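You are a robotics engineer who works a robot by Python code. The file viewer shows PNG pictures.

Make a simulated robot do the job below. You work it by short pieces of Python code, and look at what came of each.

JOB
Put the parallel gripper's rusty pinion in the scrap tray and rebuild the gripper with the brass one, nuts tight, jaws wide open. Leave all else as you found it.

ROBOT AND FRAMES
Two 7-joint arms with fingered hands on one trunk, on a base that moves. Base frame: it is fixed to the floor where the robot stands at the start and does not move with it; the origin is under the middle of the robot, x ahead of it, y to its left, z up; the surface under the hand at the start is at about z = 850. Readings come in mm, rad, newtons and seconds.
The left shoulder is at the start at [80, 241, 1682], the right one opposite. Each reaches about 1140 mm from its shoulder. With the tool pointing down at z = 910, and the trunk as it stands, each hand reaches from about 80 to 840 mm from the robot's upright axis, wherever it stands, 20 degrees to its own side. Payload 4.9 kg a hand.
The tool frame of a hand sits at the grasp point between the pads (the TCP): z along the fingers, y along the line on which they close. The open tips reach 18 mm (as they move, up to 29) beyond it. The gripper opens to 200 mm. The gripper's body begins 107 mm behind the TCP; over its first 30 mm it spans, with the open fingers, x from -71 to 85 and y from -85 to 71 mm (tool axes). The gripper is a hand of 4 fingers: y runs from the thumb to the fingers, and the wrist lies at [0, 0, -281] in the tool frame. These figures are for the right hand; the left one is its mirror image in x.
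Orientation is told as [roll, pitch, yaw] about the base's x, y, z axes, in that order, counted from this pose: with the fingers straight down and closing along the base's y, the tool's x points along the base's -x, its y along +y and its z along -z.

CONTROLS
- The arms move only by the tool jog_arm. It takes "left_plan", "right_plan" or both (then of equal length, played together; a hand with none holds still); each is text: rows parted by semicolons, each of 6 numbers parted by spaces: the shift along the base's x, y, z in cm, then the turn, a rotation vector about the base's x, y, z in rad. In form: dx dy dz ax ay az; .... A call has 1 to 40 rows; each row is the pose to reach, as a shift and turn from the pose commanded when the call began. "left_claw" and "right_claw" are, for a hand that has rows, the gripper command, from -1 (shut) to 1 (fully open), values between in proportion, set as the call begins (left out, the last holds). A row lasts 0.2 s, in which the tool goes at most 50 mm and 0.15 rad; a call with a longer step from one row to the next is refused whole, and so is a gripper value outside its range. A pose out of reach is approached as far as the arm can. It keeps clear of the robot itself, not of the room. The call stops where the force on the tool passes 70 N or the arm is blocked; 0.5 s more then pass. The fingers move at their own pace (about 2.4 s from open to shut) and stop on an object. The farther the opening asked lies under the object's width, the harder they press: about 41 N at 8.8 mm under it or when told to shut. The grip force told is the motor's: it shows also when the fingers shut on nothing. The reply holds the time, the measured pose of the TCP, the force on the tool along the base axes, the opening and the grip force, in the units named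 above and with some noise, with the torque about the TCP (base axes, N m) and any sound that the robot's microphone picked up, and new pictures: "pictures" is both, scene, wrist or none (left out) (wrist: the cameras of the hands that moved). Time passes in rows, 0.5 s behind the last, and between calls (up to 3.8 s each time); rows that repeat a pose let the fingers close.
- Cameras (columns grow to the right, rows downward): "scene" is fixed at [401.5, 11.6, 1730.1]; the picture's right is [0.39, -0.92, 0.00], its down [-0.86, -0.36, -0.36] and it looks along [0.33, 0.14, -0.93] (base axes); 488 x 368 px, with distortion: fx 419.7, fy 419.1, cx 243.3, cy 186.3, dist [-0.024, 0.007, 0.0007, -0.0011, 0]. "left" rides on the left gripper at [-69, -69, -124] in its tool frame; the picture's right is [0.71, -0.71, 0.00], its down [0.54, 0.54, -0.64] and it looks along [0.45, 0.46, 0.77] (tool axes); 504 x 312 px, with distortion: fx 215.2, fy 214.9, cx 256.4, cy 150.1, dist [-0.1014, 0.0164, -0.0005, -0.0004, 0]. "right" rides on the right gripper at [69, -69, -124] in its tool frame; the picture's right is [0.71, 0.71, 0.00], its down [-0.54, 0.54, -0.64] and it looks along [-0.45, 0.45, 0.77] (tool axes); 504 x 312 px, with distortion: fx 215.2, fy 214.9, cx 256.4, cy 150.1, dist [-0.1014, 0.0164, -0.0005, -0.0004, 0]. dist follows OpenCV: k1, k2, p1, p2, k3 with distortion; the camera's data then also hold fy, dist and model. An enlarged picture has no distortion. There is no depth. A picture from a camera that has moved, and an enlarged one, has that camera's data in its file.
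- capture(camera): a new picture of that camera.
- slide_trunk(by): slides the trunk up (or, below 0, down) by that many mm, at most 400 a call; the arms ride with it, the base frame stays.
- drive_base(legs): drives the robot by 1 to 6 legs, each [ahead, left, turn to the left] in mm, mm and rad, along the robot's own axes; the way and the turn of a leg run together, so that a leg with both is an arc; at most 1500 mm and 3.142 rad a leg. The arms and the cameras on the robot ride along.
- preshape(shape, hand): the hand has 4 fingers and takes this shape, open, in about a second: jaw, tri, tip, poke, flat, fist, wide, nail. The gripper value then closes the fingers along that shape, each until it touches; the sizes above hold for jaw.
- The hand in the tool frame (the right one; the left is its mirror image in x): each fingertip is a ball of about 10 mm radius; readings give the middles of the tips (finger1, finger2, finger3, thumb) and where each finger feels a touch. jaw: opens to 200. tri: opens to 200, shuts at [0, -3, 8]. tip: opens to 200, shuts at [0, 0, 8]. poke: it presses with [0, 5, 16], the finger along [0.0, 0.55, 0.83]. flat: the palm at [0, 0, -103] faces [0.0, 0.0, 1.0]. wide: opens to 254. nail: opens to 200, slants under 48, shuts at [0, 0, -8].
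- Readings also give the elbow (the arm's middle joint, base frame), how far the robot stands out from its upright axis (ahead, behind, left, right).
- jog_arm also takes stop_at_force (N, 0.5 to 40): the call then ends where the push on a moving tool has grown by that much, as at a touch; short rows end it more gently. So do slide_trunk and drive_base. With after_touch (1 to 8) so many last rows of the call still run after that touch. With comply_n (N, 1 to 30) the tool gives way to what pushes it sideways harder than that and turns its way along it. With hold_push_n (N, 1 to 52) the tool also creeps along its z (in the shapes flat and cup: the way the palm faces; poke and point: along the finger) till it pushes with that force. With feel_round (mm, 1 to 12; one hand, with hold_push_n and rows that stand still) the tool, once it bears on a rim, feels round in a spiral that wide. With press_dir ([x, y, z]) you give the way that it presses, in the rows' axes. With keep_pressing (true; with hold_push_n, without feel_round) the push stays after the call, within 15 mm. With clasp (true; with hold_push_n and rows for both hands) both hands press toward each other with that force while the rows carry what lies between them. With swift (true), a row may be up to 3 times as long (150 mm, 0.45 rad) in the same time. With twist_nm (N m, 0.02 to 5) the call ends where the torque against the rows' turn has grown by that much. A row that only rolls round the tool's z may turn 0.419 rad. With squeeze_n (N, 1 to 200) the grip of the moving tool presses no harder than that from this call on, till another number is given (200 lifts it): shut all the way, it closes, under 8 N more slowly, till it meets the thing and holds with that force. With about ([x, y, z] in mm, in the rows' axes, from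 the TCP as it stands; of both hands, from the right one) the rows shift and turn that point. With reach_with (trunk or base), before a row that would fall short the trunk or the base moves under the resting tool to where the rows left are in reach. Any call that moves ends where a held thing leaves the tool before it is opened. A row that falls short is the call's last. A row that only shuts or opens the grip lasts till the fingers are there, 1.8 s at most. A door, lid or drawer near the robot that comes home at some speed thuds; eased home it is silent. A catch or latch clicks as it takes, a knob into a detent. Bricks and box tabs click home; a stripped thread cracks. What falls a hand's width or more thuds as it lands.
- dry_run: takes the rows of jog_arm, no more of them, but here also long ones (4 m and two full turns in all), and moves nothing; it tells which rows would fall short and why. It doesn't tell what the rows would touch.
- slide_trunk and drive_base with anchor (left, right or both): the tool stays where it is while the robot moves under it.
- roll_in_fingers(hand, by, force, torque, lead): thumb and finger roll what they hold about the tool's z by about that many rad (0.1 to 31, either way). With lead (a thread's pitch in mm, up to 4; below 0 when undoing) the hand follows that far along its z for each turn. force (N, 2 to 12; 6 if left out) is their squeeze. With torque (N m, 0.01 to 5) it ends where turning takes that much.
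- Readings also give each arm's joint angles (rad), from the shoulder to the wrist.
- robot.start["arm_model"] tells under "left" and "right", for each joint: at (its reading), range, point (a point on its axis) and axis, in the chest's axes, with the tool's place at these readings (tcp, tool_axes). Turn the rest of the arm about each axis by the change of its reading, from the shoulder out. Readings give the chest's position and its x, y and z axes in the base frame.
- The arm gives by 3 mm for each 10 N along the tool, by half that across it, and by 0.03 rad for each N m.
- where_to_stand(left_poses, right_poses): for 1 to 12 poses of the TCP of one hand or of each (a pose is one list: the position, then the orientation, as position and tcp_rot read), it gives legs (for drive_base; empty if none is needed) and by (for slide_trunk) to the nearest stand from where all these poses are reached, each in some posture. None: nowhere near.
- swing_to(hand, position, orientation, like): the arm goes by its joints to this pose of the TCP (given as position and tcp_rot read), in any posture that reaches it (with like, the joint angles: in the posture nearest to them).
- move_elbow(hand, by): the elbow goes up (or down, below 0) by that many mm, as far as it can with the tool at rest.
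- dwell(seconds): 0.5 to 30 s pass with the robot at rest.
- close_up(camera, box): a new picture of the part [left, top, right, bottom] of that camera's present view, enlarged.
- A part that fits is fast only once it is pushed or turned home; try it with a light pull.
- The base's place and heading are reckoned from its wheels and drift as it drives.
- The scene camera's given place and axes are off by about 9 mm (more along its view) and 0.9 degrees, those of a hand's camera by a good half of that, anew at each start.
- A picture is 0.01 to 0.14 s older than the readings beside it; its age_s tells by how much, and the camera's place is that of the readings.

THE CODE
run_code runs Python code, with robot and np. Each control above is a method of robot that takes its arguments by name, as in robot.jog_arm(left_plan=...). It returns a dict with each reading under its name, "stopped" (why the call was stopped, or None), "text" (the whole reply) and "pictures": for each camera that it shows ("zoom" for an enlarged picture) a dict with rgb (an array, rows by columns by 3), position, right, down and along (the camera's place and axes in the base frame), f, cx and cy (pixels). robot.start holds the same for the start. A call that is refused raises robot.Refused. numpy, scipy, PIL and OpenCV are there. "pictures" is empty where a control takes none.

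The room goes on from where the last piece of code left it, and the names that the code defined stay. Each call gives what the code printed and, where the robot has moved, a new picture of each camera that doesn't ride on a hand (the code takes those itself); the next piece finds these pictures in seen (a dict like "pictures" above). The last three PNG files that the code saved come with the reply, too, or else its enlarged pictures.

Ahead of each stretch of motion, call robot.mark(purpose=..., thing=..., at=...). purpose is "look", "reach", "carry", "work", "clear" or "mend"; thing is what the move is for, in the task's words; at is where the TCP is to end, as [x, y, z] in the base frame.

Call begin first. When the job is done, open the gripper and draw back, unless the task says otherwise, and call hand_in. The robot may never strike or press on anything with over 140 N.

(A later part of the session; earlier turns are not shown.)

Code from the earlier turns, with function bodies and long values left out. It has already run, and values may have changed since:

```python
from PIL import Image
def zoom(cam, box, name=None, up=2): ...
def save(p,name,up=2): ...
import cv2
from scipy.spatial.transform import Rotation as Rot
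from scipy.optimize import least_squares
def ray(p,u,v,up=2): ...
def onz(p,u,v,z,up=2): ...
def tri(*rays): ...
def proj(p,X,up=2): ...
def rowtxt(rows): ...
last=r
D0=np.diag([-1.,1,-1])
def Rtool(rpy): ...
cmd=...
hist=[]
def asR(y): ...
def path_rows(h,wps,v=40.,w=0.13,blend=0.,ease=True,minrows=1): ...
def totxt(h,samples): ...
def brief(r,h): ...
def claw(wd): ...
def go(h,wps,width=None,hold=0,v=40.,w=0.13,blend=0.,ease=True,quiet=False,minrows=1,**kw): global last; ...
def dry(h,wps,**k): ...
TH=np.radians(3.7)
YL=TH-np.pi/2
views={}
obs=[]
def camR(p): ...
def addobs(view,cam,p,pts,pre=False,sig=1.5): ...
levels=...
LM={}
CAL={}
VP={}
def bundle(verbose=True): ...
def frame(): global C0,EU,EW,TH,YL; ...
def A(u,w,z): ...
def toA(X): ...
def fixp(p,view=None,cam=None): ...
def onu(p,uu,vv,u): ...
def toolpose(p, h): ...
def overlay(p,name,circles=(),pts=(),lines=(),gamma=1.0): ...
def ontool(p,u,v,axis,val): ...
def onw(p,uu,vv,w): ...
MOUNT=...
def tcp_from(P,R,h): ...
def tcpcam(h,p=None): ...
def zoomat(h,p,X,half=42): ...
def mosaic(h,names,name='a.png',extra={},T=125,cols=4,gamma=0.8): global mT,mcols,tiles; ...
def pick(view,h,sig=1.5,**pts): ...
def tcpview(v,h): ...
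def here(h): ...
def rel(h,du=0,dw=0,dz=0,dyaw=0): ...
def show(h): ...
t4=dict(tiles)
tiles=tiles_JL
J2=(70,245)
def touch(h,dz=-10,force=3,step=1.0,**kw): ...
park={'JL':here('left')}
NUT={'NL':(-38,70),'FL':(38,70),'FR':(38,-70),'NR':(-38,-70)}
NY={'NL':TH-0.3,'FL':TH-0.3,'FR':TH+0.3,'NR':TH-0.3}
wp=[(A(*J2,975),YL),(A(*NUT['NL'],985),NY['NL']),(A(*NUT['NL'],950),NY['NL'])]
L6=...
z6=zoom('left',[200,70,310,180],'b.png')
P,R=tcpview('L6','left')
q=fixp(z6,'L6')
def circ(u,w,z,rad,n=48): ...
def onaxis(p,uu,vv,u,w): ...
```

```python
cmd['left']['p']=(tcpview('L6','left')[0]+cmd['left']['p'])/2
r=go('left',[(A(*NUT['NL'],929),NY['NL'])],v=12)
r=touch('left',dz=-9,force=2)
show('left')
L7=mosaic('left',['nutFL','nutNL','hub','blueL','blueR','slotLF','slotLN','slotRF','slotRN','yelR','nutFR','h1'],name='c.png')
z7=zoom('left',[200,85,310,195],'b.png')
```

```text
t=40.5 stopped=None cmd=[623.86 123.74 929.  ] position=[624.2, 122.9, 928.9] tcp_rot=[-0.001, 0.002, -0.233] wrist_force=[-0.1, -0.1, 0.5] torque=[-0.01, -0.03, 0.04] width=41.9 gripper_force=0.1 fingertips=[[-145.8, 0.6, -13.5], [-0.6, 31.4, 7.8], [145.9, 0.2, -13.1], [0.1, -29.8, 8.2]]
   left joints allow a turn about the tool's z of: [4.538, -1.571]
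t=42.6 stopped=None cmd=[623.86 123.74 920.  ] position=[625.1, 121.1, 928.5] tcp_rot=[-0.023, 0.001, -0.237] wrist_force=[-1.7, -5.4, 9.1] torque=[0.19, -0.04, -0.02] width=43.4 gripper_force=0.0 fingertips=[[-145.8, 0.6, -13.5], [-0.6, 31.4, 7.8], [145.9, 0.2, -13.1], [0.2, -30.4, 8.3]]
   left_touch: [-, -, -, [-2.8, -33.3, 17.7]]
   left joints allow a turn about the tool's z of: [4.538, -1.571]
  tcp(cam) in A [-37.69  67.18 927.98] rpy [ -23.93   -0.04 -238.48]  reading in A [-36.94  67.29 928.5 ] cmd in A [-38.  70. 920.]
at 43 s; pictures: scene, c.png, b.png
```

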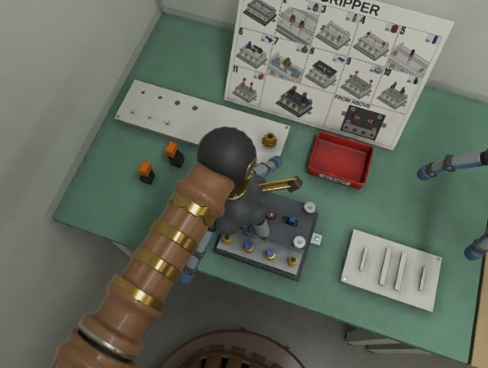

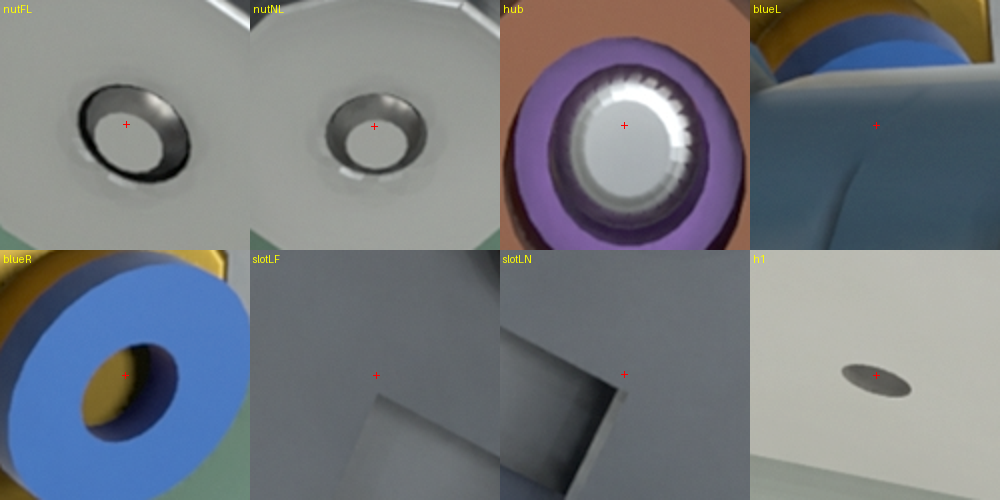

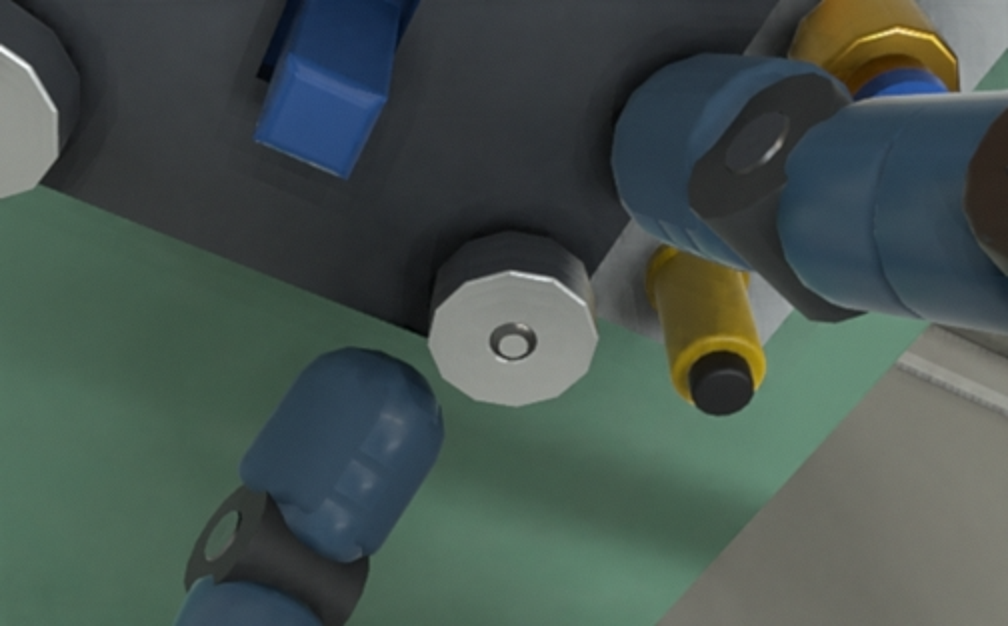

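```python
print(last['text']); print(hist[-2][2]['text'])
pick('L7','left',nutFL=(128,143),nutNL=(377,145),hub=(625,148),blueR=(130,393),slotLF=(378,393),slotLN=(627,393),h1=(877,381))
bundle();frame()
P,R=tcpview('L7','left');print('L7',toA(P),R.as_euler('xyz')*1000)
Rt7=R.as_matrix()@D0
print('touch',toA(P+Rt7@[-2.8,-33.3,17.7]),'tip',toA(P+Rt7@[0.2,-30.4,8.3]))
for k in ('nutNL','hub','coverNL','slotLF','brass','tabL','yelL','blueL'): print(k,toA(LM[k]))
```

```text
t: 42.6
left_position: [625.1, 121.1, 928.5]
left_tcp_rot: [-0.023, 0.001, -0.237]
left_wrist_force: [-1.7, -5.4, 9.1]
left_torque: [0.19, -0.04, -0.02]
left_width: 43.4
left_gripper_force: 0.0
left_shape: tip
left_fingertips: [[-145.8, 0.6, -13.5], [-0.6, 31.4, 7.8], [145.9, 0.2, -13.1], [0.2, -30.4, 8.3]]
left_touch: [-, -, -, [-2.8, -33.3, 17.7]]
left_joint angles: [0.056, -0.195, -0.185, 1.799, -0.012, -1.606, 1.457]
left_elbow: [212.4, 182.7, 1235.4]
right_position: [811.8, -291.7, 1033.2]
right_tcp_rot: [0.002, -0.001, -0.001]
right_wrist_force: [-0.2, 1.1, -0.4]
right_torque: [0.02, -0.07, 0.01]
right_width: 200.0
right_gripper_force: 0.0
right_shape: jaw
right_fingertips: [[108.8, 0.1, 8.9], [0.1, 109.4, 8.3], [-108.8, 0.0, 7.9], [-0.1, -109.8, 8.8]]
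right_joint angles: [0.74, 1.342, -2.19, 1.595, 1.276, -0.976, -0.55]
right_elbow: [599.3, -555.1, 1559.9]
left joints allow a turn about the tool's z of: [4.538, -1.571]
trunk travel left (down, up): [-700.0, 140.0]
robot x, y, heading: [183.0, -51.8, 0.002]
stands out: [753.0, 300.0, 320.0, 599.0]
chest position: [181.9, -54.0, 1682.0]
chest axes: [[1.0, 0.0007, -0.002], [-0.0007, 1.0, 0.0018], [0.002, -0.0018, 1.0]]
t: 40.5
left_position: [624.2, 122.9, 928.9]
left_tcp_rot: [-0.001, 0.002, -0.233]
left_wrist_force: [-0.1, -0.1, 0.5]
left_torque: [-0.01, -0.03, 0.04]
left_width: 41.9
left_gripper_force: 0.1
left_shape: tip
left_fingertips: [[-145.8, 0.6, -13.5], [-0.6, 31.4, 7.8], [145.9, 0.2, -13.1], [0.1, -29.8, 8.2]]
left_joint angles: [0.051, -0.201, -0.19, 1.81, -0.038, -1.611, 1.471]
left_elbow: [211.3, 182.7, 1236.9]
right_position: [811.1, -291.7, 1033.7]
right_tcp_rot: [0.002, 0.001, -0.001]
right_wrist_force: [0.6, -0.6, -0.3]
right_torque: [-0.02, 0.01, 0.02]
right_width: 200.0
right_gripper_force: 0.1
right_shape: jaw
right_fingertips: [[108.8, 0.1, 8.9], [0.1, 109.4, 8.3], [-108.8, 0.0, 7.9], [-0.1, -109.8, 8.8]]
right_joint angles: [0.742, 1.344, -2.192, 1.599, 1.274, -0.976, -0.548]
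right_elbow: [599.5, -557.5, 1559.1]
left joints allow a turn about the tool's z of: [4.538, -1.571]
trunk travel left (down, up): [-700.0, 140.0]
robot x, y, heading: [183.0, -51.8, 0.002]
stands out: [753.0, 300.0, 321.0, 599.0]
chest position: [185.1, -50.9, 1680.7]
chest axes: [[1.0, 0.0008, -0.0034], [-0.0007, 1.0, 0.001], [0.0034, -0.001, 1.0]]
rms 0.49895182250775694
{'scene': array([-0.71, -3.08,  4.22,  1.23,  6.56,  0.32]), 'left': array([-0.37, -1.74, -3.6 ,  5.88, -3.31, -0.22]), 'right': array([-0.69,  2.3 ,  4.11, -0.28, -0.51, -0.85])} pre [-1.3   0.48  0.89] sd left [0.59 1.84 2.19 1.49 2.08 2.41]
{'R0': array([-0.07,  0.03,  0.04, -0.25,  0.19,  0.25]), 'R1': array([ 0.19,  0.06, -0.07,  0.23, -0.24, -0.23]), 'L1': array([ 0.06,  0.01,  0.15, -0.29,  0.06, -0.85]), 'L2': array([ 0.47,  0.87, -0.39, -0.33,  0.29,  0.32]), 'L3': array([ 0.  , -0.57,  0.07,  0.47,  0.3 ,  0.88]), 'L4': array([ 0.35,  0.27,  0.83,  1.17, -1.23, -0.06]), 'L3g': array([-0.82, -1.11,  0.47,  0.1 , -0.02, -0.45]), 'L5': array([-0.16,  0.28, -0.57, -1.48,  0.35, -0.79]), 'L6': array([-0.4 ,  0.43,  0.16, -0.35,  0.22,  0.67]), 'L7': array([ 0.28, -0.39, -0.66,  0.17, -0.57,  0.16])}
bad []
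L7 [-37.05  66.74 927.31] [ -23.62   -0.56 -238.32]
touch [-44.43  33.73 910.4 ] tip [-46.36  37.6  919.73]
nutNL [-38.03  70.03 921.17]
hub [ -0.02   0.01 916.14]
coverNL [-48.18  84.98 906.11]
slotLF [  7.39  22.06 906.14]
brass [179.91  57.94 893.73]
tabL [  0.08 106.71 852.09]
yelL [-73.83  68.89 912.77]
blueL [-74.08  23.05 906.36]
at 43 s; pictures: none, as the robot has not moved
```

```python
import inspect
touches=[('L7','left',np.array([-2.8,-33.3,17.9]),'slotLF',0.0,0.4)]
def bundle(verbose=True):
    names=sorted({o[1] for o in obs}); vs=list(views); cams=['scene','left','right']
    X0=[]
    for n in names:
        if n in LM: X0.append(LM[n]); continue
        rs=[(views[v]['pos'],views[v]['R']@np.r_[c,1]/np.linalg.norm(np.r_[c,1])) for v,k,c,s in obs if k==n]
        if len({v for v,k,c,s in obs if k==n})>1: X0.append(tri(*rs)[0])
        else: o,d=rs[0]; X0.append(o+d*(900-o[2])/d[2])
    X0=np.array(X0); nv=len(vs)
    vi=np.array([vs.index(o[0]) for o in obs]); li=np.array([names.index(o[1]) for o in obs]); C=np.array([o[2] for o in obs]); SG=np.array([o[3] for o in obs])
    ci=np.array([cams.index(views[v]['cam']) for v in vs]);VR=np.array([views[v]['R'] for v in vs]);VPp=np.array([views[v]['pos'] for v in vs]);pre_m=np.array([views[v]['pre'] for v in vs])
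    def poses(x):
        cal=x[:18].reshape(3,6); pre=x[18:21]; dv=x[21:21+6*nv].reshape(nv,6)*(ci>0)[:,None]
        Rd=Rot.from_rotvec(dv[:,3:]/1000).as_matrix()
        P0=VPp+dv[:,:3];R0=Rd@VR
        P=P0+np.einsum('nij,nj->ni',R0,cal[ci,:3]);R=R0@Rot.from_rotvec(cal[ci,3:]/1000).as_matrix()
        Q=Rot.from_euler('z',pre[2]/1000).as_matrix()
        P[pre_m]=P[pre_m]@Q.T+[pre[0],pre[1],0];R[pre_m]=Q@R[pre_m]
        return P,R,P0,R0
    def f(x):
        Ps,Rs,P0,R0=poses(x);X=x[21+6*nv:].reshape(-1,3)
        c=np.einsum('nji,nj->ni',Rs[vi],X[li]-Ps[vi]); e=((c[:,:2]/c[:,2:]-C)/SG[:,None]).ravel()
        cal=x[:18].reshape(3,6)
        pr=[cal[0]/[6,6,9,10,10,10],cal[1]/[3.5,3.5,4,6,6,6],cal[2]/[3.5,3.5,4,6,6,6],x[18:21]/[3,3,3],(x[21:21+6*nv].reshape(nv,6)/[.7,.7,.7,1.5,1.5,1.5]).ravel(),(X-X0).ravel()/200]
        for g in levels:
            z=np.array([X[names.index(n),2] for n in g if n in names]); pr.append((z-z.mean())/0.15)
        for v,h,pt,lm,dz,sg in touches:
            i=vs.index(v);Rt=R0[i]@MOUNT[h][1].T;pr.append([((P0[i]+Rt@(pt-MOUNT[h][0]))[2]-X[names.index(lm),2]-dz)/sg])
        return np.concatenate([e]+pr)
    x0=np.r_[np.zeros(21+6*nv),X0.ravel()]
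    if CAL: x0[:18]=np.concatenate([CAL[c] for c in cams])
    s=least_squares(f,x0,loss='soft_l1',f_scale=2.5)
    x=s.x;Ps,Rs,_,_=poses(x)
    for n,X in zip(names,x[21+6*nv:].reshape(-1,3)): LM[n]=X
    for i,c in enumerate(cams): CAL[c]=x[6*i:6*i+6]
    for i,v in enumerate(vs): VP[v]=(Ps[i],Rs[i])
    e=f(x)[:2*len(obs)].reshape(-1,2)
    if verbose:
        print('rms %.2f'%np.sqrt((e**2).mean()),CAL,'pre',x[18:21])
        print({v:x[21+6*i:27+6*i] for i,v in list(enumerate(vs))[-2:]})
        print('bad',[(o[0],o[1],ee) for o,ee in zip(obs,e) if np.abs(ee).max()>2.5])
bundle();frame();print(C0,np.degrees(TH))
for k in ('nutNL','hub','coverNL','slotLF','brass','tabL','yelL','blueL','h1'): print(k,toA(LM[k]))
print(toA(cmd['left']['p']))
robot.mark(purpose='mend', thing="near left nut", at=list(A(*NUT['NL'],929.5)))
r=go('left',[rel('left',dz=9.5)],v=5)
show('left')
L8=mosaic('left',['nutFL','nutNL','hub','blueR','slotLF','slotLN','yelL','h1'],name='c.png')
```

```text
rms 0.50 {'scene': array([-0.64, -4.15,  1.43,  1.52,  6.46,  0.43]), 'left': array([-0.23,  0.7 , -6.46,  5.59, -3.43, -0.22]), 'right': array([-0.23,  4.45,  1.69, -1.  , -0.17, -0.5 ])} pre [-1.09  0.5   0.85]
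{'L6': array([-0.38,  0.51,  0.16, -0.32,  0.17,  0.67]), 'L7': array([ 0.28, -0.4 , -0.64,  0.22, -0.64,  0.13])}
bad []
[665.87  56.41   0.  ] 3.6982921362292074
nutNL [-37.98  69.96 925.14]
hub [ -0.02   0.01 920.12]
coverNL [-48.13  84.88 910.11]
slotLF [  7.38  22.04 910.14]
brass [179.7   57.87 897.81]
tabL [  0.09 106.61 856.15]
yelL [-73.75  68.81 916.74]
blueL [-74.    23.03 910.33]
h1 [210.18 389.5  865.26]
[-37.58  69.89 920.  ]
t=43.7 stopped=None cmd=[623.86 123.74 929.5 ] position=[623.8, 123.9, 930.1] tcp_rot=[-0.006, 0.0, -0.234] wrist_force=[-1.4, -0.7, 3.7] torque=[-0.18, 0.08, -0.03] width=42.0 gripper_force=0.0 fingertips=[[-145.8, 0.6, -13.5], [-0.6, 31.4, 7.8], [145.9, 0.2, -13.1], [0.2, -30.4, 8.3]]
   left joints allow a turn about the tool's z of: [4.538, -1.571]
  tcp(cam) in A [-37.16  69.72 929.13] rpy [  -4.8     0.86 -234.66]  reading in A [-37.63  70.06 930.1 ] cmd in A [-37.58  69.89 929.5 ]
at 44 s; pictures: scene, c.png
```

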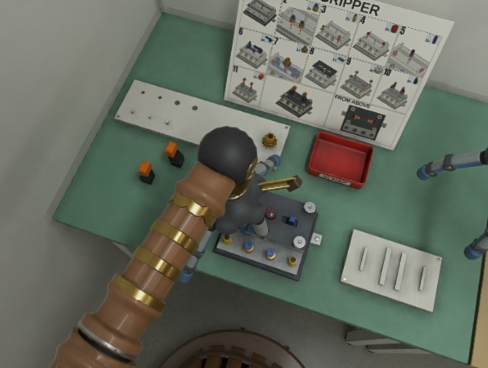

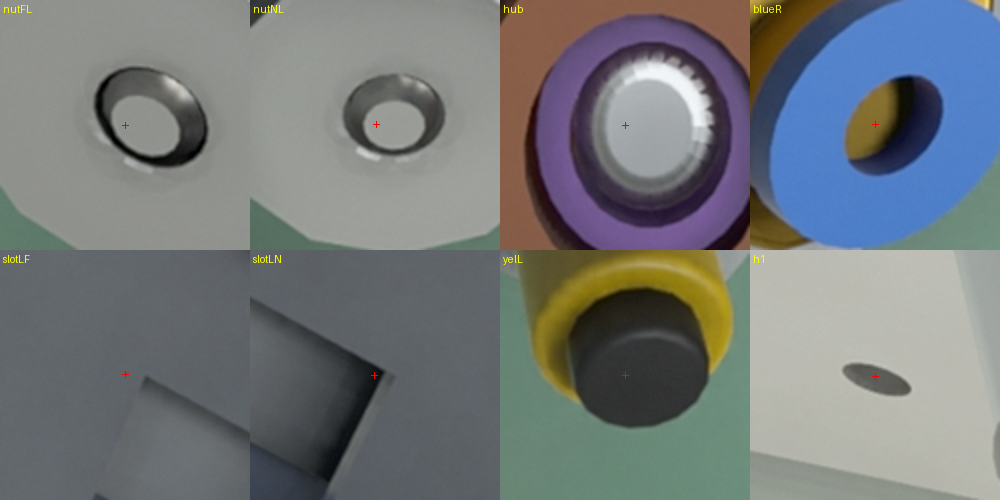

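```python
pick('L8','left',nutFL=(146,126),nutNL=(393,125),hub=(648,129),blueR=(894,125),slotLF=(146,376),slotLN=(396,377),yelL=(642,382),h1=(877,380))
bundle();frame()
P,R=tcpview('L8','left');print('L8',toA(P),R.as_euler('xyz')*1000)
print(last['text'])
z8=zoom('left',[200,85,310,195],'a.png')
```

```text
rms 0.51 {'scene': array([-0.04, -4.7 ,  1.21,  0.76,  6.09,  0.95]), 'left': array([-0.53,  0.66, -6.64,  6.25, -2.88,  0.6 ]), 'right': array([-0.52,  4.33,  1.45, -0.34,  0.04,  0.15])} pre [-1.09  0.6   0.8 ]
{'L7': array([-0.08, -0.7 , -0.67,  0.77, -0.98,  0.11]), 'L8': array([ 0.73,  0.49, -0.03, -1.03, -0.28,  0.49])}
bad []
L8 [-36.4   70.29 929.  ] [  -5.74    0.35 -234.17]
t: 43.7
left_position: [623.8, 123.9, 930.1]
left_tcp_rot: [-0.006, 0.0, -0.234]
left_wrist_force: [-1.4, -0.7, 3.7]
left_torque: [-0.18, 0.08, -0.03]
left_width: 42.0
left_gripper_force: 0.0
left_shape: tip
left_fingertips: [[-145.8, 0.6, -13.5], [-0.6, 31.4, 7.8], [145.9, 0.2, -13.1], [0.2, -30.4, 8.3]]
left_joint angles: [0.052, -0.199, -0.188, 1.808, -0.031, -1.613, 1.466]
left_elbow: [209.6, 181.4, 1233.0]
right_position: [812.1, -292.3, 1033.3]
right_tcp_rot: [0.0, 0.001, -0.001]
right_wrist_force: [0.7, -0.6, -0.2]
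right_torque: [0.01, -0.02, -0.04]
right_width: 200.0
right_gripper_force: 0.1
right_shape: jaw
right_fingertips: [[108.8, 0.1, 8.9], [0.1, 109.4, 8.3], [-108.8, 0.0, 7.9], [-0.1, -109.8, 8.8]]
right_joint angles: [0.742, 1.344, -2.19, 1.599, 1.274, -0.976, -0.548]
right_elbow: [600.1, -557.5, 1557.9]
left joints allow a turn about the tool's z of: [4.538, -1.571]
trunk travel left (down, up): [-700.0, 140.0]
robot x, y, heading: [183.0, -51.7, 0.003]
stands out: [753.0, 300.0, 321.0, 598.0]
chest position: [184.6, -51.0, 1680.9]
chest axes: [[1.0, 0.0009, -0.0033], [-0.0009, 1.0, 0.001], [0.0033, -0.001, 1.0]]
at 44 s; pictures: a.png
```

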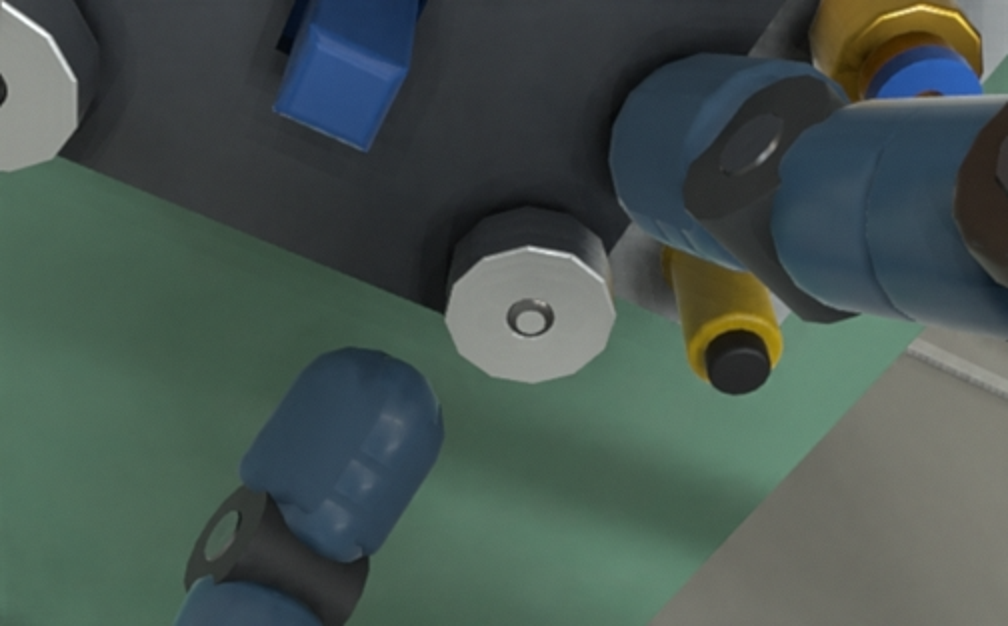

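```python
r=go('left',[rel('left',du=-1.3,dw=-0.2,dz=0.9)],hold=1)
z9=zoom('left',[200,85,310,195],'a.png')
```

```text
t=44.3 stopped=None cmd=[622.58 123.45 930.4 ] position=[622.0, 124.1, 930.5] tcp_rot=[-0.002, 0.002, -0.233] wrist_force=[0.2, 0.3, 0.0] torque=[-0.02, 0.04, -0.02] width=41.5 gripper_force=0.0 fingertips=[[-145.8, 0.6, -13.5], [-0.6, 31.4, 7.8], [145.9, 0.2, -13.1], [0.6, -30.2, 7.4]]
   left joints allow a turn about the tool's z of: [4.538, -1.571]
at 44 s; pictures: scene, a.png
```

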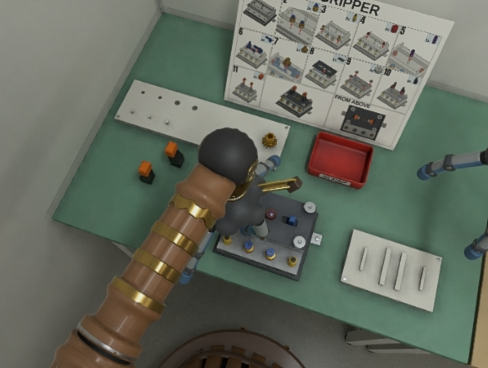

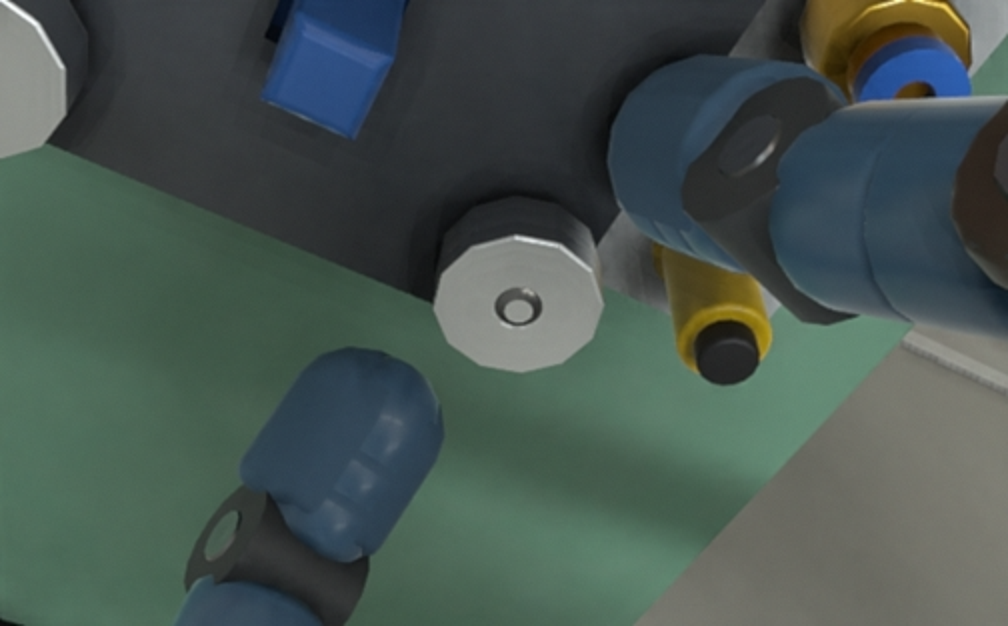

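```python
bank={}
def rectify(q,X,rad,res):
    g=np.arange(-rad,rad+1e-6,res);U,W=np.meshgrid(g,g)
    Pw=X+np.stack([U,W,0*U],-1)-q['position'];zc=Pw@q['along']
    mx=(q['f']*(Pw@q['right'])/zc+q['cx']).astype(np.float32);my=(q['f']*(Pw@q['down'])/zc+q['cy']).astype(np.float32)
    H,Wd=q['rgb'].shape[:2];ok=(mx>=0)&(my>=0)&(mx<Wd-1)&(my<H-1)
    return cv2.remap(q['rgb'],mx,my,cv2.INTER_CUBIC,borderMode=cv2.BORDER_REPLICATE),ok
def addbank(n,q,u,v):
    X=onz(q,u,v,LM[n][2]);d=X-q['position'];bank.setdefault(n,[]).append((d/np.linalg.norm(d),q,X))
def pick(view,h,sig=1.5,**pts):
    for n,(u,v) in pts.items():
        z,du,dv=tiles[n];addobs(view,h,z,{n:(u+du,v+dv)},sig=sig)
        if n in LM: addbank(n,fixp(z,cam=h),u+du,v+dv)
for n,(u,v) in dict(nutFL=(146,126),nutNL=(393,125),hub=(648,129),blueR=(894,125),slotLF=(146,376),slotLN=(396,377),yelL=(642,382),h1=(877,380)).items():
    z,du,dv=tiles[n];addbank(n,fixp(z,'L8'),u+du,v+dv)
for n,(u,v) in dict(nutFR=(131,118),hub=(379,119),blueL=(626,118),yelL=(876,119),stepNL=(125,369),nutNL=(376,366),slotLF=(627,365),slotRN=(879,365),brass=(129,617),bNR=(380,617),h4=(627,616),h1=(877,616)).items():
    z,du,dv=t4[n];addbank(n,fixp(z,'L4'),u+du,v+dv)
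RAD={'blue':6.5,'yel':5.5,'nut':3.5,'hub':4.5,'slot':3.5,'h':8,'brass':9,'tab':5,'step':4,'cover':4,'b':6,'fix':6}
def radof(n):
    for k in sorted(RAD,key=len,reverse=True):
        if n.startswith(k): return RAD[k]
    return 5
def match(h,p,n,search=4.):
    q=fixp(p,cam=h);X=LM[n];d=X-q['position'];d/=np.linalg.norm(d)
    if d@q['along']<0.3: return None
    uv=proj(q,X,1)
    if uv.min()<6 or uv[0]>498 or uv[1]>306: return None
    z=zoomat(h,q,X);zq=fixp(z,cam=h);rad=radof(n);res=0.1;best=None
    img,ok=rectify(zq,X,rad+search,res)
    for db,qb,Xb in sorted(bank[n],key=lambda b:-b[0]@d)[:2]:
        t,ok2=rectify(qb,Xb,rad,res);m=np.zeros(t.shape[:2],np.uint8);c=t.shape[0]//2;cv2.circle(m,(c,c),c,1,-1);m&=ok2.astype(np.uint8)
        sc=cv2.matchTemplate(img.astype(np.float32),t.astype(np.float32),cv2.TM_CCOEFF_NORMED,mask=np.dstack([m]*3).astype(np.float32))
        sc=np.nan_to_num(sc,nan=-1,posinf=-1,neginf=-1);j,i=np.unravel_index(sc.argmax(),sc.shape)
        if 0<i<sc.shape[1]-1 and 0<j<sc.shape[0]-1 and (best is None or sc[j,i]>best[0]):
            si=0.5*(sc[j,i-1]-sc[j,i+1])/(sc[j,i-1]-2*sc[j,i]+sc[j,i+1]);sj=0.5*(sc[j-1,i]-sc[j+1,i])/(sc[j-1,i]-2*sc[j,i]+sc[j+1,i])
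            best=(sc[j,i],z,proj(zq,X+np.array([(i+si)*res-search,(j+sj)*res-search,0])))
    return best
def pnp(h,p,ms,verbose=True):
    q=fixp(p,cam=h);P0=q['position'];R0=camR(q);Cs=[];Xs=[]
    for n,(z,uv) in ms.items():
        Cs.append([((uv[0]+.5)/2-.5-z['cx'])/z['f'],((uv[1]+.5)/2-.5-z['cy'])/z['f']]);Xs.append(LM[n])
    Cs=np.array(Cs).reshape(-1,2);Xs=np.array(Xs).reshape(-1,3)
    def f(x):
        c=(Xs-P0-x[:3])@(Rot.from_rotvec(x[3:]/1000).as_matrix()@R0)
        return np.r_[((c[:,:2]/c[:,2:]-Cs)/0.0008).ravel(),x[:3]/0.8,x[3:]/1.5]
    s=least_squares(f,np.zeros(6),loss='cauchy',f_scale=2.0);x=s.x
    P=P0+x[:3];R=Rot.from_rotvec(x[3:]/1000).as_matrix()@R0
    c=CAL[h];Rn=R@Rot.from_rotvec(c[3:]/1000).as_matrix().T;T,RT=tcp_from(P-Rn@c[:3],Rn,h)
    if verbose: print('  loc',toA(T),'rpy',RT.as_euler('xyz')*1000,'cmd',toA(cmd[h]['p']),{n:round(float(np.abs(e).max()),1) for n,e in zip(ms,f(x)[:-6].reshape(-1,2))})
    return dict(T=T,RT=RT,P=P,R=R,h=h)
skip=set()
def locate(h,thr=0.85,verbose=True,extra=None):
    p=robot.capture(camera=h)['pictures'][h];ms={}
    for n in bank:
        if n in skip: continue
        b=match(h,p,n)
        if b and b[0]>thr: ms[n]=b[1:]
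    if extra:
        for n,(u,v) in extra.items():
            z,du,dv=tiles[n];ms[n]=(z,(u+du,v+dv));addbank(n,fixp(z,cam=h),u+du,v+dv)
    return pnp(h,p,ms,verbose)
def withloc(z,L):
    q=dict(z);q.update(position=L['P'],right=L['R'][:,0],down=L['R'][:,1],along=L['R'][:,2]);return q
def intool(X,L): return (L['RT'].as_matrix()@D0).T@(X-L['T'])
L=locate('left'); print(intool(LM['nutNL'],L))
Image.fromarray(z9['rgb']).save('a.png')
```

```text
loc [-38.24  70.26 930.39] rpy [   0.54    2.34 -233.58] cmd [-38.86  69.97 930.4 ] {'nutFL': 0.7, 'nutNL': 0.6, 'hub': 0.6, 'blueR': 0.4, 'slotLF': 0.3, 'slotLN': 0.9, 'yelL': 1.5, 'h1': 0.4, 'h4': 0.7}
[-0.33 -0.2   5.31]
at 44 s; pictures: a.png
```

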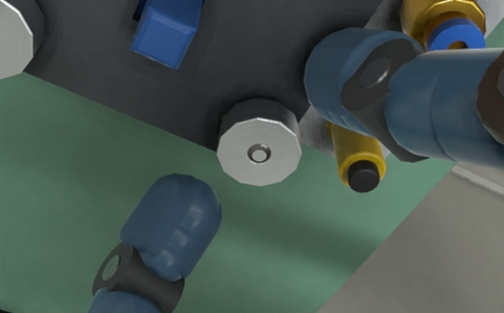

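```python
r=go('left',[rel('left',dz=-0.7)])
robot.mark(purpose='work', thing="near left nut", at=list(A(*NUT['NL'],930)))
def roll(h,**kw):
    global last
    r=robot.roll_in_fingers(hand=h,**kw);last=r;hist.append((h,None,r));brief(r,h);return r
r=roll('left',by=-6.28,force=10,lead=-0.5)
L=locate('left')
z=zoom('left',[214,110,298,162],'a.png')
```

```text
t=45.5 stopped=None cmd=[622.58 123.45 929.7 ] position=[622.8, 124.6, 929.8] tcp_rot=[-0.002, 0.002, -0.233] wrist_force=[-0.1, -0.6, 0.2] torque=[0.04, -0.01, -0.01] width=41.5 gripper_force=0.0 fingertips=[[-145.8, 0.6, -13.5], [-0.6, 31.4, 7.8], [145.9, 0.2, -13.1], [0.6, -30.2, 7.4]]
   left joints allow a turn about the tool's z of: [4.538, -1.571]
t=103.0 stopped=None cmd=[622.58 123.45 929.7 ] position=[623.5, 124.5, 943.1] tcp_rot=[0.01, -0.016, 0.011] wrist_force=[-0.4, 0.1, 0.1] torque=[-0.01, 0.01, 0.06] width=41.9 gripper_force=0.1 fingertips=[[-145.8, 0.6, -13.5], [-0.6, 31.4, 7.8], [145.9, 0.2, -13.1], [-0.4, -30.8, 8.9]]
   left_mean force: [0.21, 0.19, -0.53]
   fingers rolled: -6.283
   strokes: 6
  loc [-37.78  70.89 941.26] rpy [ 10.65 -15.19  11.06] cmd [-38.86  69.97 929.7 ] {'nutFL': 0.4, 'hub': 0.3, 'blueR': 0.9, 'slotLF': 1.3, 'slotLN': 5.0, 'yelL': 1.3, 'slotRN': 0.9}
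at 103 s; pictures: scene, a.png
```

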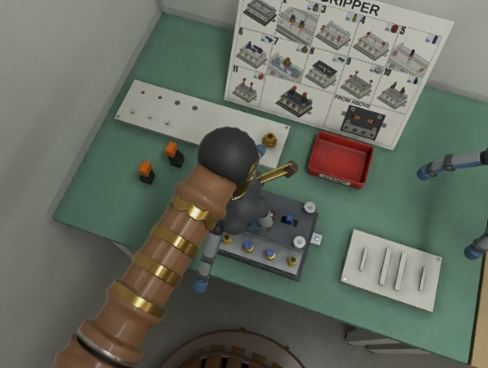

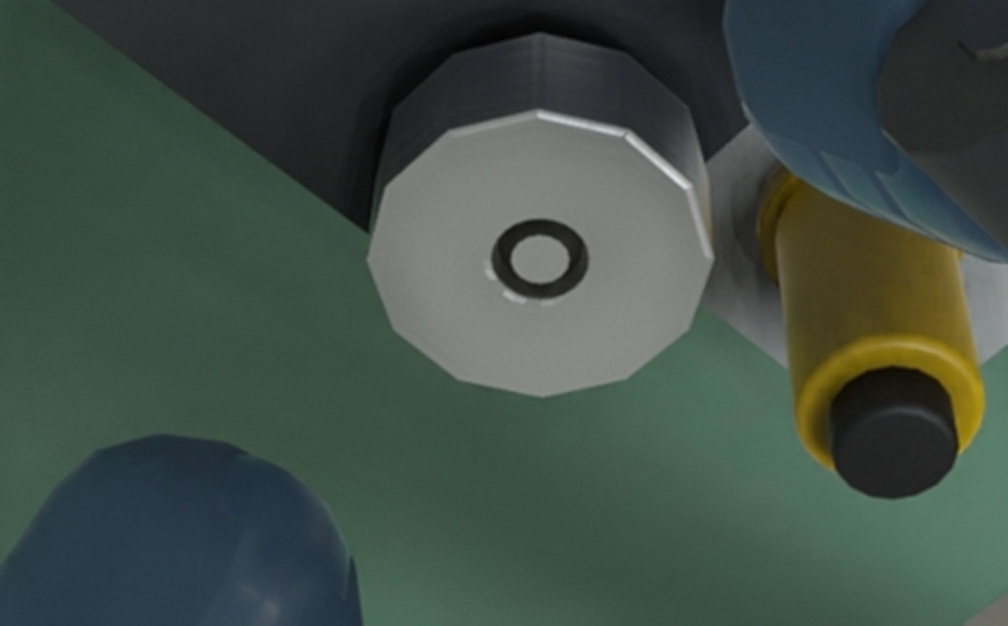

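```python
print(last['text'])
q=withloc(z,L)
print('hole centre',onaxis(q,540,258,-38,70),'stud',onaxis(q,540,259,-38,70))
for zz in (924,925,926): print(zz,[toA(onz(q,*v,zz))-[-38,70,zz] for v in ((367,259),(714,257),(542,398),(539,110))])
q9=withloc(z9,locate('left',verbose=False))
zs=zoom('scene',[195,150,335,290],'b.png')
p=robot.capture(camera='left')['pictures']['left'];save(p,'a.png')
```

```text
t: 103.0
left_position: [623.5, 124.5, 943.1]
left_tcp_rot: [0.01, -0.016, 0.011]
left_wrist_force: [-0.4, 0.1, 0.1]
left_mean force: [0.21, 0.19, -0.53]
left_torque: [-0.01, 0.01, 0.06]
left_width: 41.9
left_gripper_force: 0.1
left_shape: tip
left_fingertips: [[-145.8, 0.6, -13.5], [-0.6, 31.4, 7.8], [145.9, 0.2, -13.1], [-0.4, -30.8, 8.9]]
left_joint angles: [0.094, -0.216, -0.23, 1.85, -0.061, -1.623, 1.707]
left_elbow: [203.9, 179.1, 1234.6]
right_position: [811.9, -292.5, 1033.1]
right_tcp_rot: [0.002, 0.001, -0.001]
right_wrist_force: [-0.6, -0.4, -0.5]
right_mean force: [0.01, -0.01, -0.09]
right_torque: [0.01, -0.04, 0.0]
right_width: 200.0
right_gripper_force: 0.1
right_shape: jaw
right_fingertips: [[108.8, 0.1, 8.9], [0.1, 109.4, 8.3], [-108.8, 0.0, 7.9], [-0.1, -109.8, 8.8]]
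right_joint angles: [0.742, 1.344, -2.192, 1.599, 1.274, -0.976, -0.548]
right_elbow: [599.1, -557.9, 1555.6]
trunk travel left (down, up): [-700.0, 140.0]
robot x, y, heading: [183.0, -51.8, 0.002]
stands out: [753.0, 300.0, 324.0, 599.0]
chest position: [184.7, -51.1, 1681.1]
chest axes: [[1.0, 0.0008, -0.0034], [-0.0008, 1.0, 0.001], [0.0034, -0.001, 1.0]]
fingers rolled: -6.283
strokes: 6
hole centre (array([-38.02,  69.98, 924.73]), [0.02, 0.02]) stud (array([-38.02,  69.98, 924.85]), [0.02, 0.02])
924 [array([8.42, 8.55, 0.  ]), array([-9.17, -7.87,  0.  ]), array([-8.71,  9.31,  0.  ]), array([ 7.67, -8.4 ,  0.  ])]
925 [array([8.82, 7.98, 0.  ]), array([-8.66, -8.33,  0.  ]), array([-8.2 ,  8.73,  0.  ]), array([ 8.07, -8.85,  0.  ])]
926 [array([9.21, 7.41, 0.  ]), array([-8.15, -8.79,  0.  ]), array([-7.69,  8.15,  0.  ]), array([ 8.47, -9.31,  0.  ])]
at 103 s; pictures: b.png, a.png
```

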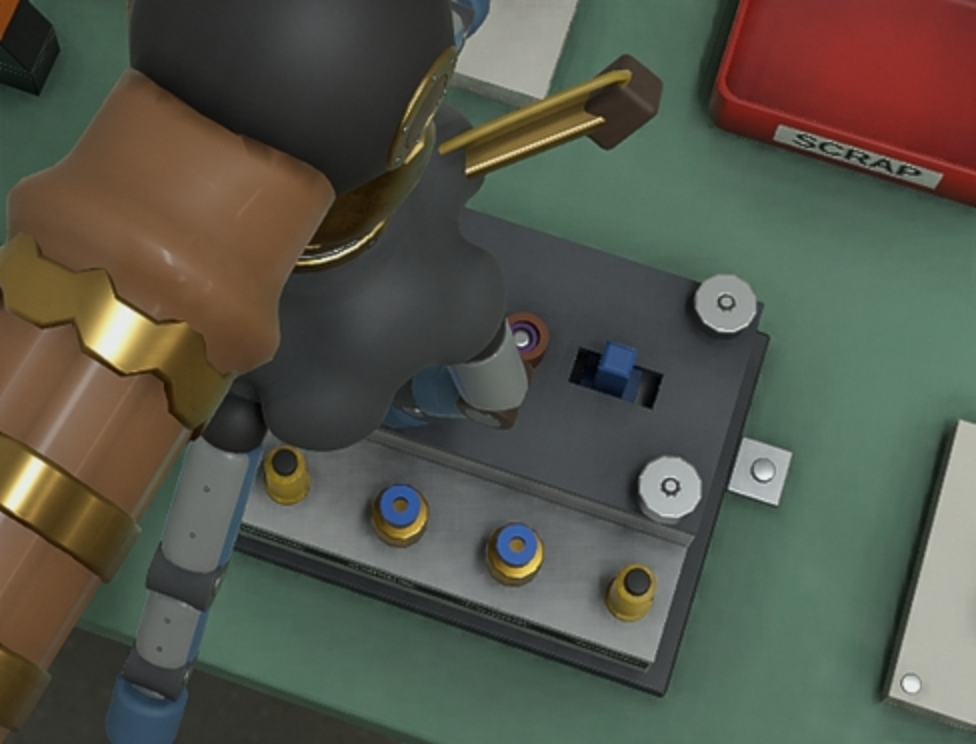

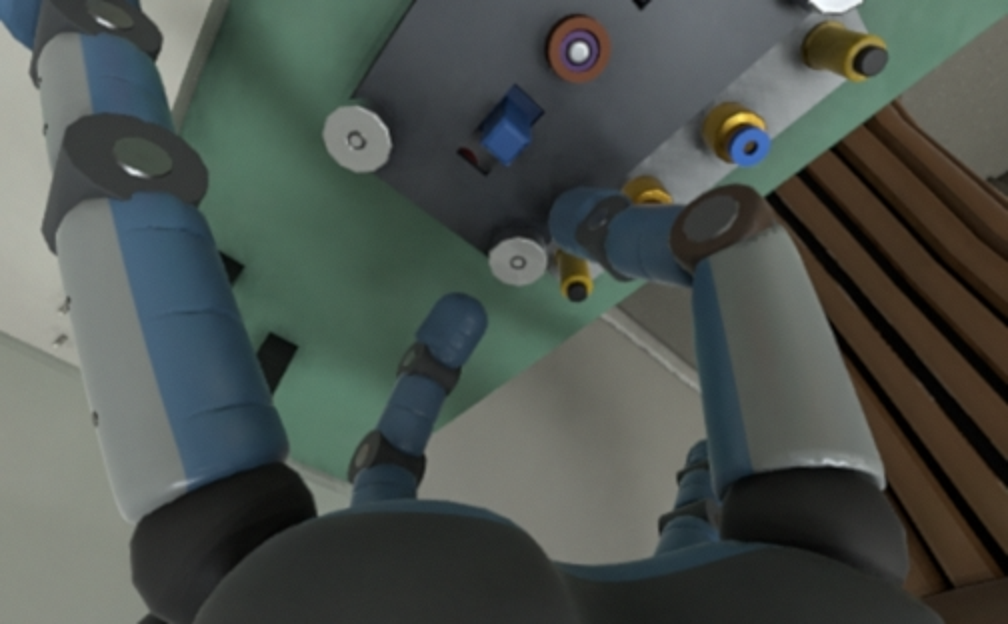

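```python
L=locate('left')
zp=zoom('left',[215,25,299,95]);q=withloc(zp,L);overlay(q,'a.png',lines=[[A(u,w,936) for u,w in ((-6,29),(6,29),(6,41),(-6,41),(-6,29))]],gamma=0.7)
cmd['left']=dict(p=L['T'].copy(),R=L['RT'])
robot.mark(purpose='mend', thing="near left nut", at=list(A(*NUT['NL'],930)))
r=go('left',[(A(*NUT['NL'],931.5),TH-np.radians(52))],width=34,hold=1)
skip={'nutNL'}
L=locate('left')
z=zoom('left',[214,105,298,157],'b.png')
```

```text
loc [-37.78  70.89 941.26] rpy [ 10.65 -15.19  11.06] cmd [-38.86  69.97 929.7 ] {'nutFL': 0.4, 'hub': 0.3, 'blueR': 0.9, 'slotLF': 1.2, 'slotLN': 5.0, 'yelL': 1.3, 'slotRN': 0.9}
t=105.4 stopped=None cmd=[623.44 123.54 931.5 ] position=[621.9, 123.3, 931.9] tcp_rot=[-0.004, 0.002, -0.84] wrist_force=[0.9, -0.2, -0.1] torque=[0.02, -0.02, -0.04] width=34.0 gripper_force=0.0 fingertips=[[-145.8, 0.6, -13.5], [-1.1, 26.0, 8.1], [145.9, 0.2, -13.1], [-0.9, -27.3, 7.8]]
   left joints allow a turn about the tool's z of: [4.014, -2.269]
  loc [-38.33  70.77 932.07] rpy [  -3.21    2.58 -839.78] cmd [-38.   70.  931.5] {'hub': 10.6, 'slotLF': 9.3, 'blueL': 9.4, 'slotRN': 1.5}
at 105 s; pictures: scene, a.png, b.png
```

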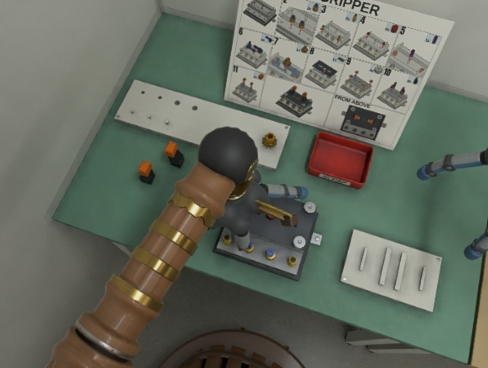

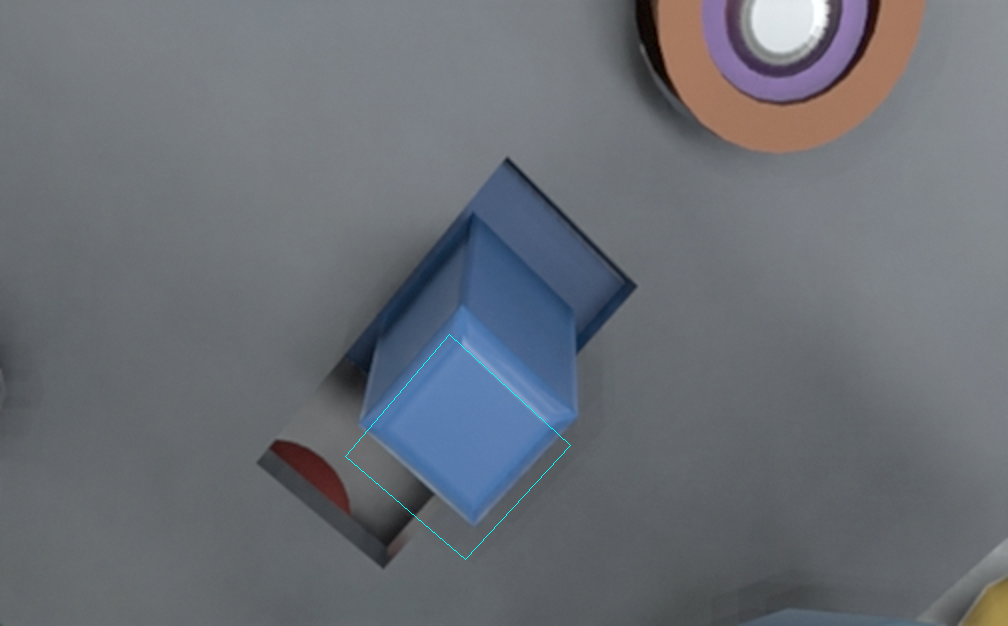

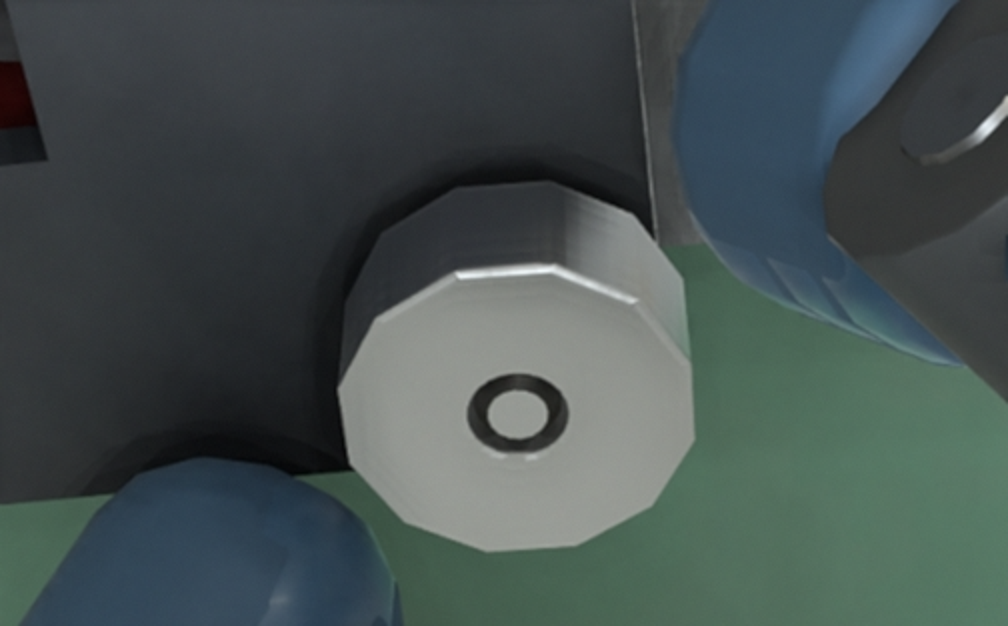

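```python
def pnp(h,p,ms,verbose=True):
    q=fixp(p,cam=h);P0=q['position'];R0=camR(q);Cs=[];Xs=[]
    for n,(z,uv) in ms.items():
        Cs.append([((uv[0]+.5)/2-.5-z['cx'])/z['f'],((uv[1]+.5)/2-.5-z['cy'])/z['f']]);Xs.append(LM[n])
    Cs=np.array(Cs).reshape(-1,2);Xs=np.array(Xs).reshape(-1,3)
    def f(x):
        c=(Xs-P0-x[:3])@(Rot.from_rotvec(x[3:]/1000).as_matrix()@R0)
        return np.r_[((c[:,:2]/c[:,2:]-Cs)/0.0008).ravel(),x[:3]/0.8,x[3:]/1.5]
    s=least_squares(f,np.zeros(6),loss='soft_l1',f_scale=2.0)
    s=least_squares(f,s.x,loss='cauchy',f_scale=2.0);x=s.x
    P=P0+x[:3];R=Rot.from_rotvec(x[3:]/1000).as_matrix()@R0
    c=CAL[h];Rn=R@Rot.from_rotvec(c[3:]/1000).as_matrix().T;T,RT=tcp_from(P-Rn@c[:3],Rn,h)
    if verbose: print('  loc',toA(T),'rpy',RT.as_euler('xyz')*1000,'cmd',toA(cmd[h]['p']),{n:round(float(np.abs(e).max()),1) for n,e in zip(ms,f(x)[:-6].reshape(-1,2))})
    return dict(T=T,RT=RT,P=P,R=R,h=h)
L=locate('left')
mosaic('left',['nutFL','nutNL','hub','blueL','blueR','slotLF','slotLN','slotRN','slotRF','yelL','h1','h4','brass','stepNL','bNR','bscrewL'],name='c.png');
```

```text
loc [-38.44  69.9  931.47] rpy [  -3.54    2.27 -840.14] cmd [-38.   70.  931.5] {'hub': 1.1, 'slotLF': 0.3, 'blueL': 0.2, 'slotRN': 13.0}
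at 105 s; pictures: c.png
```

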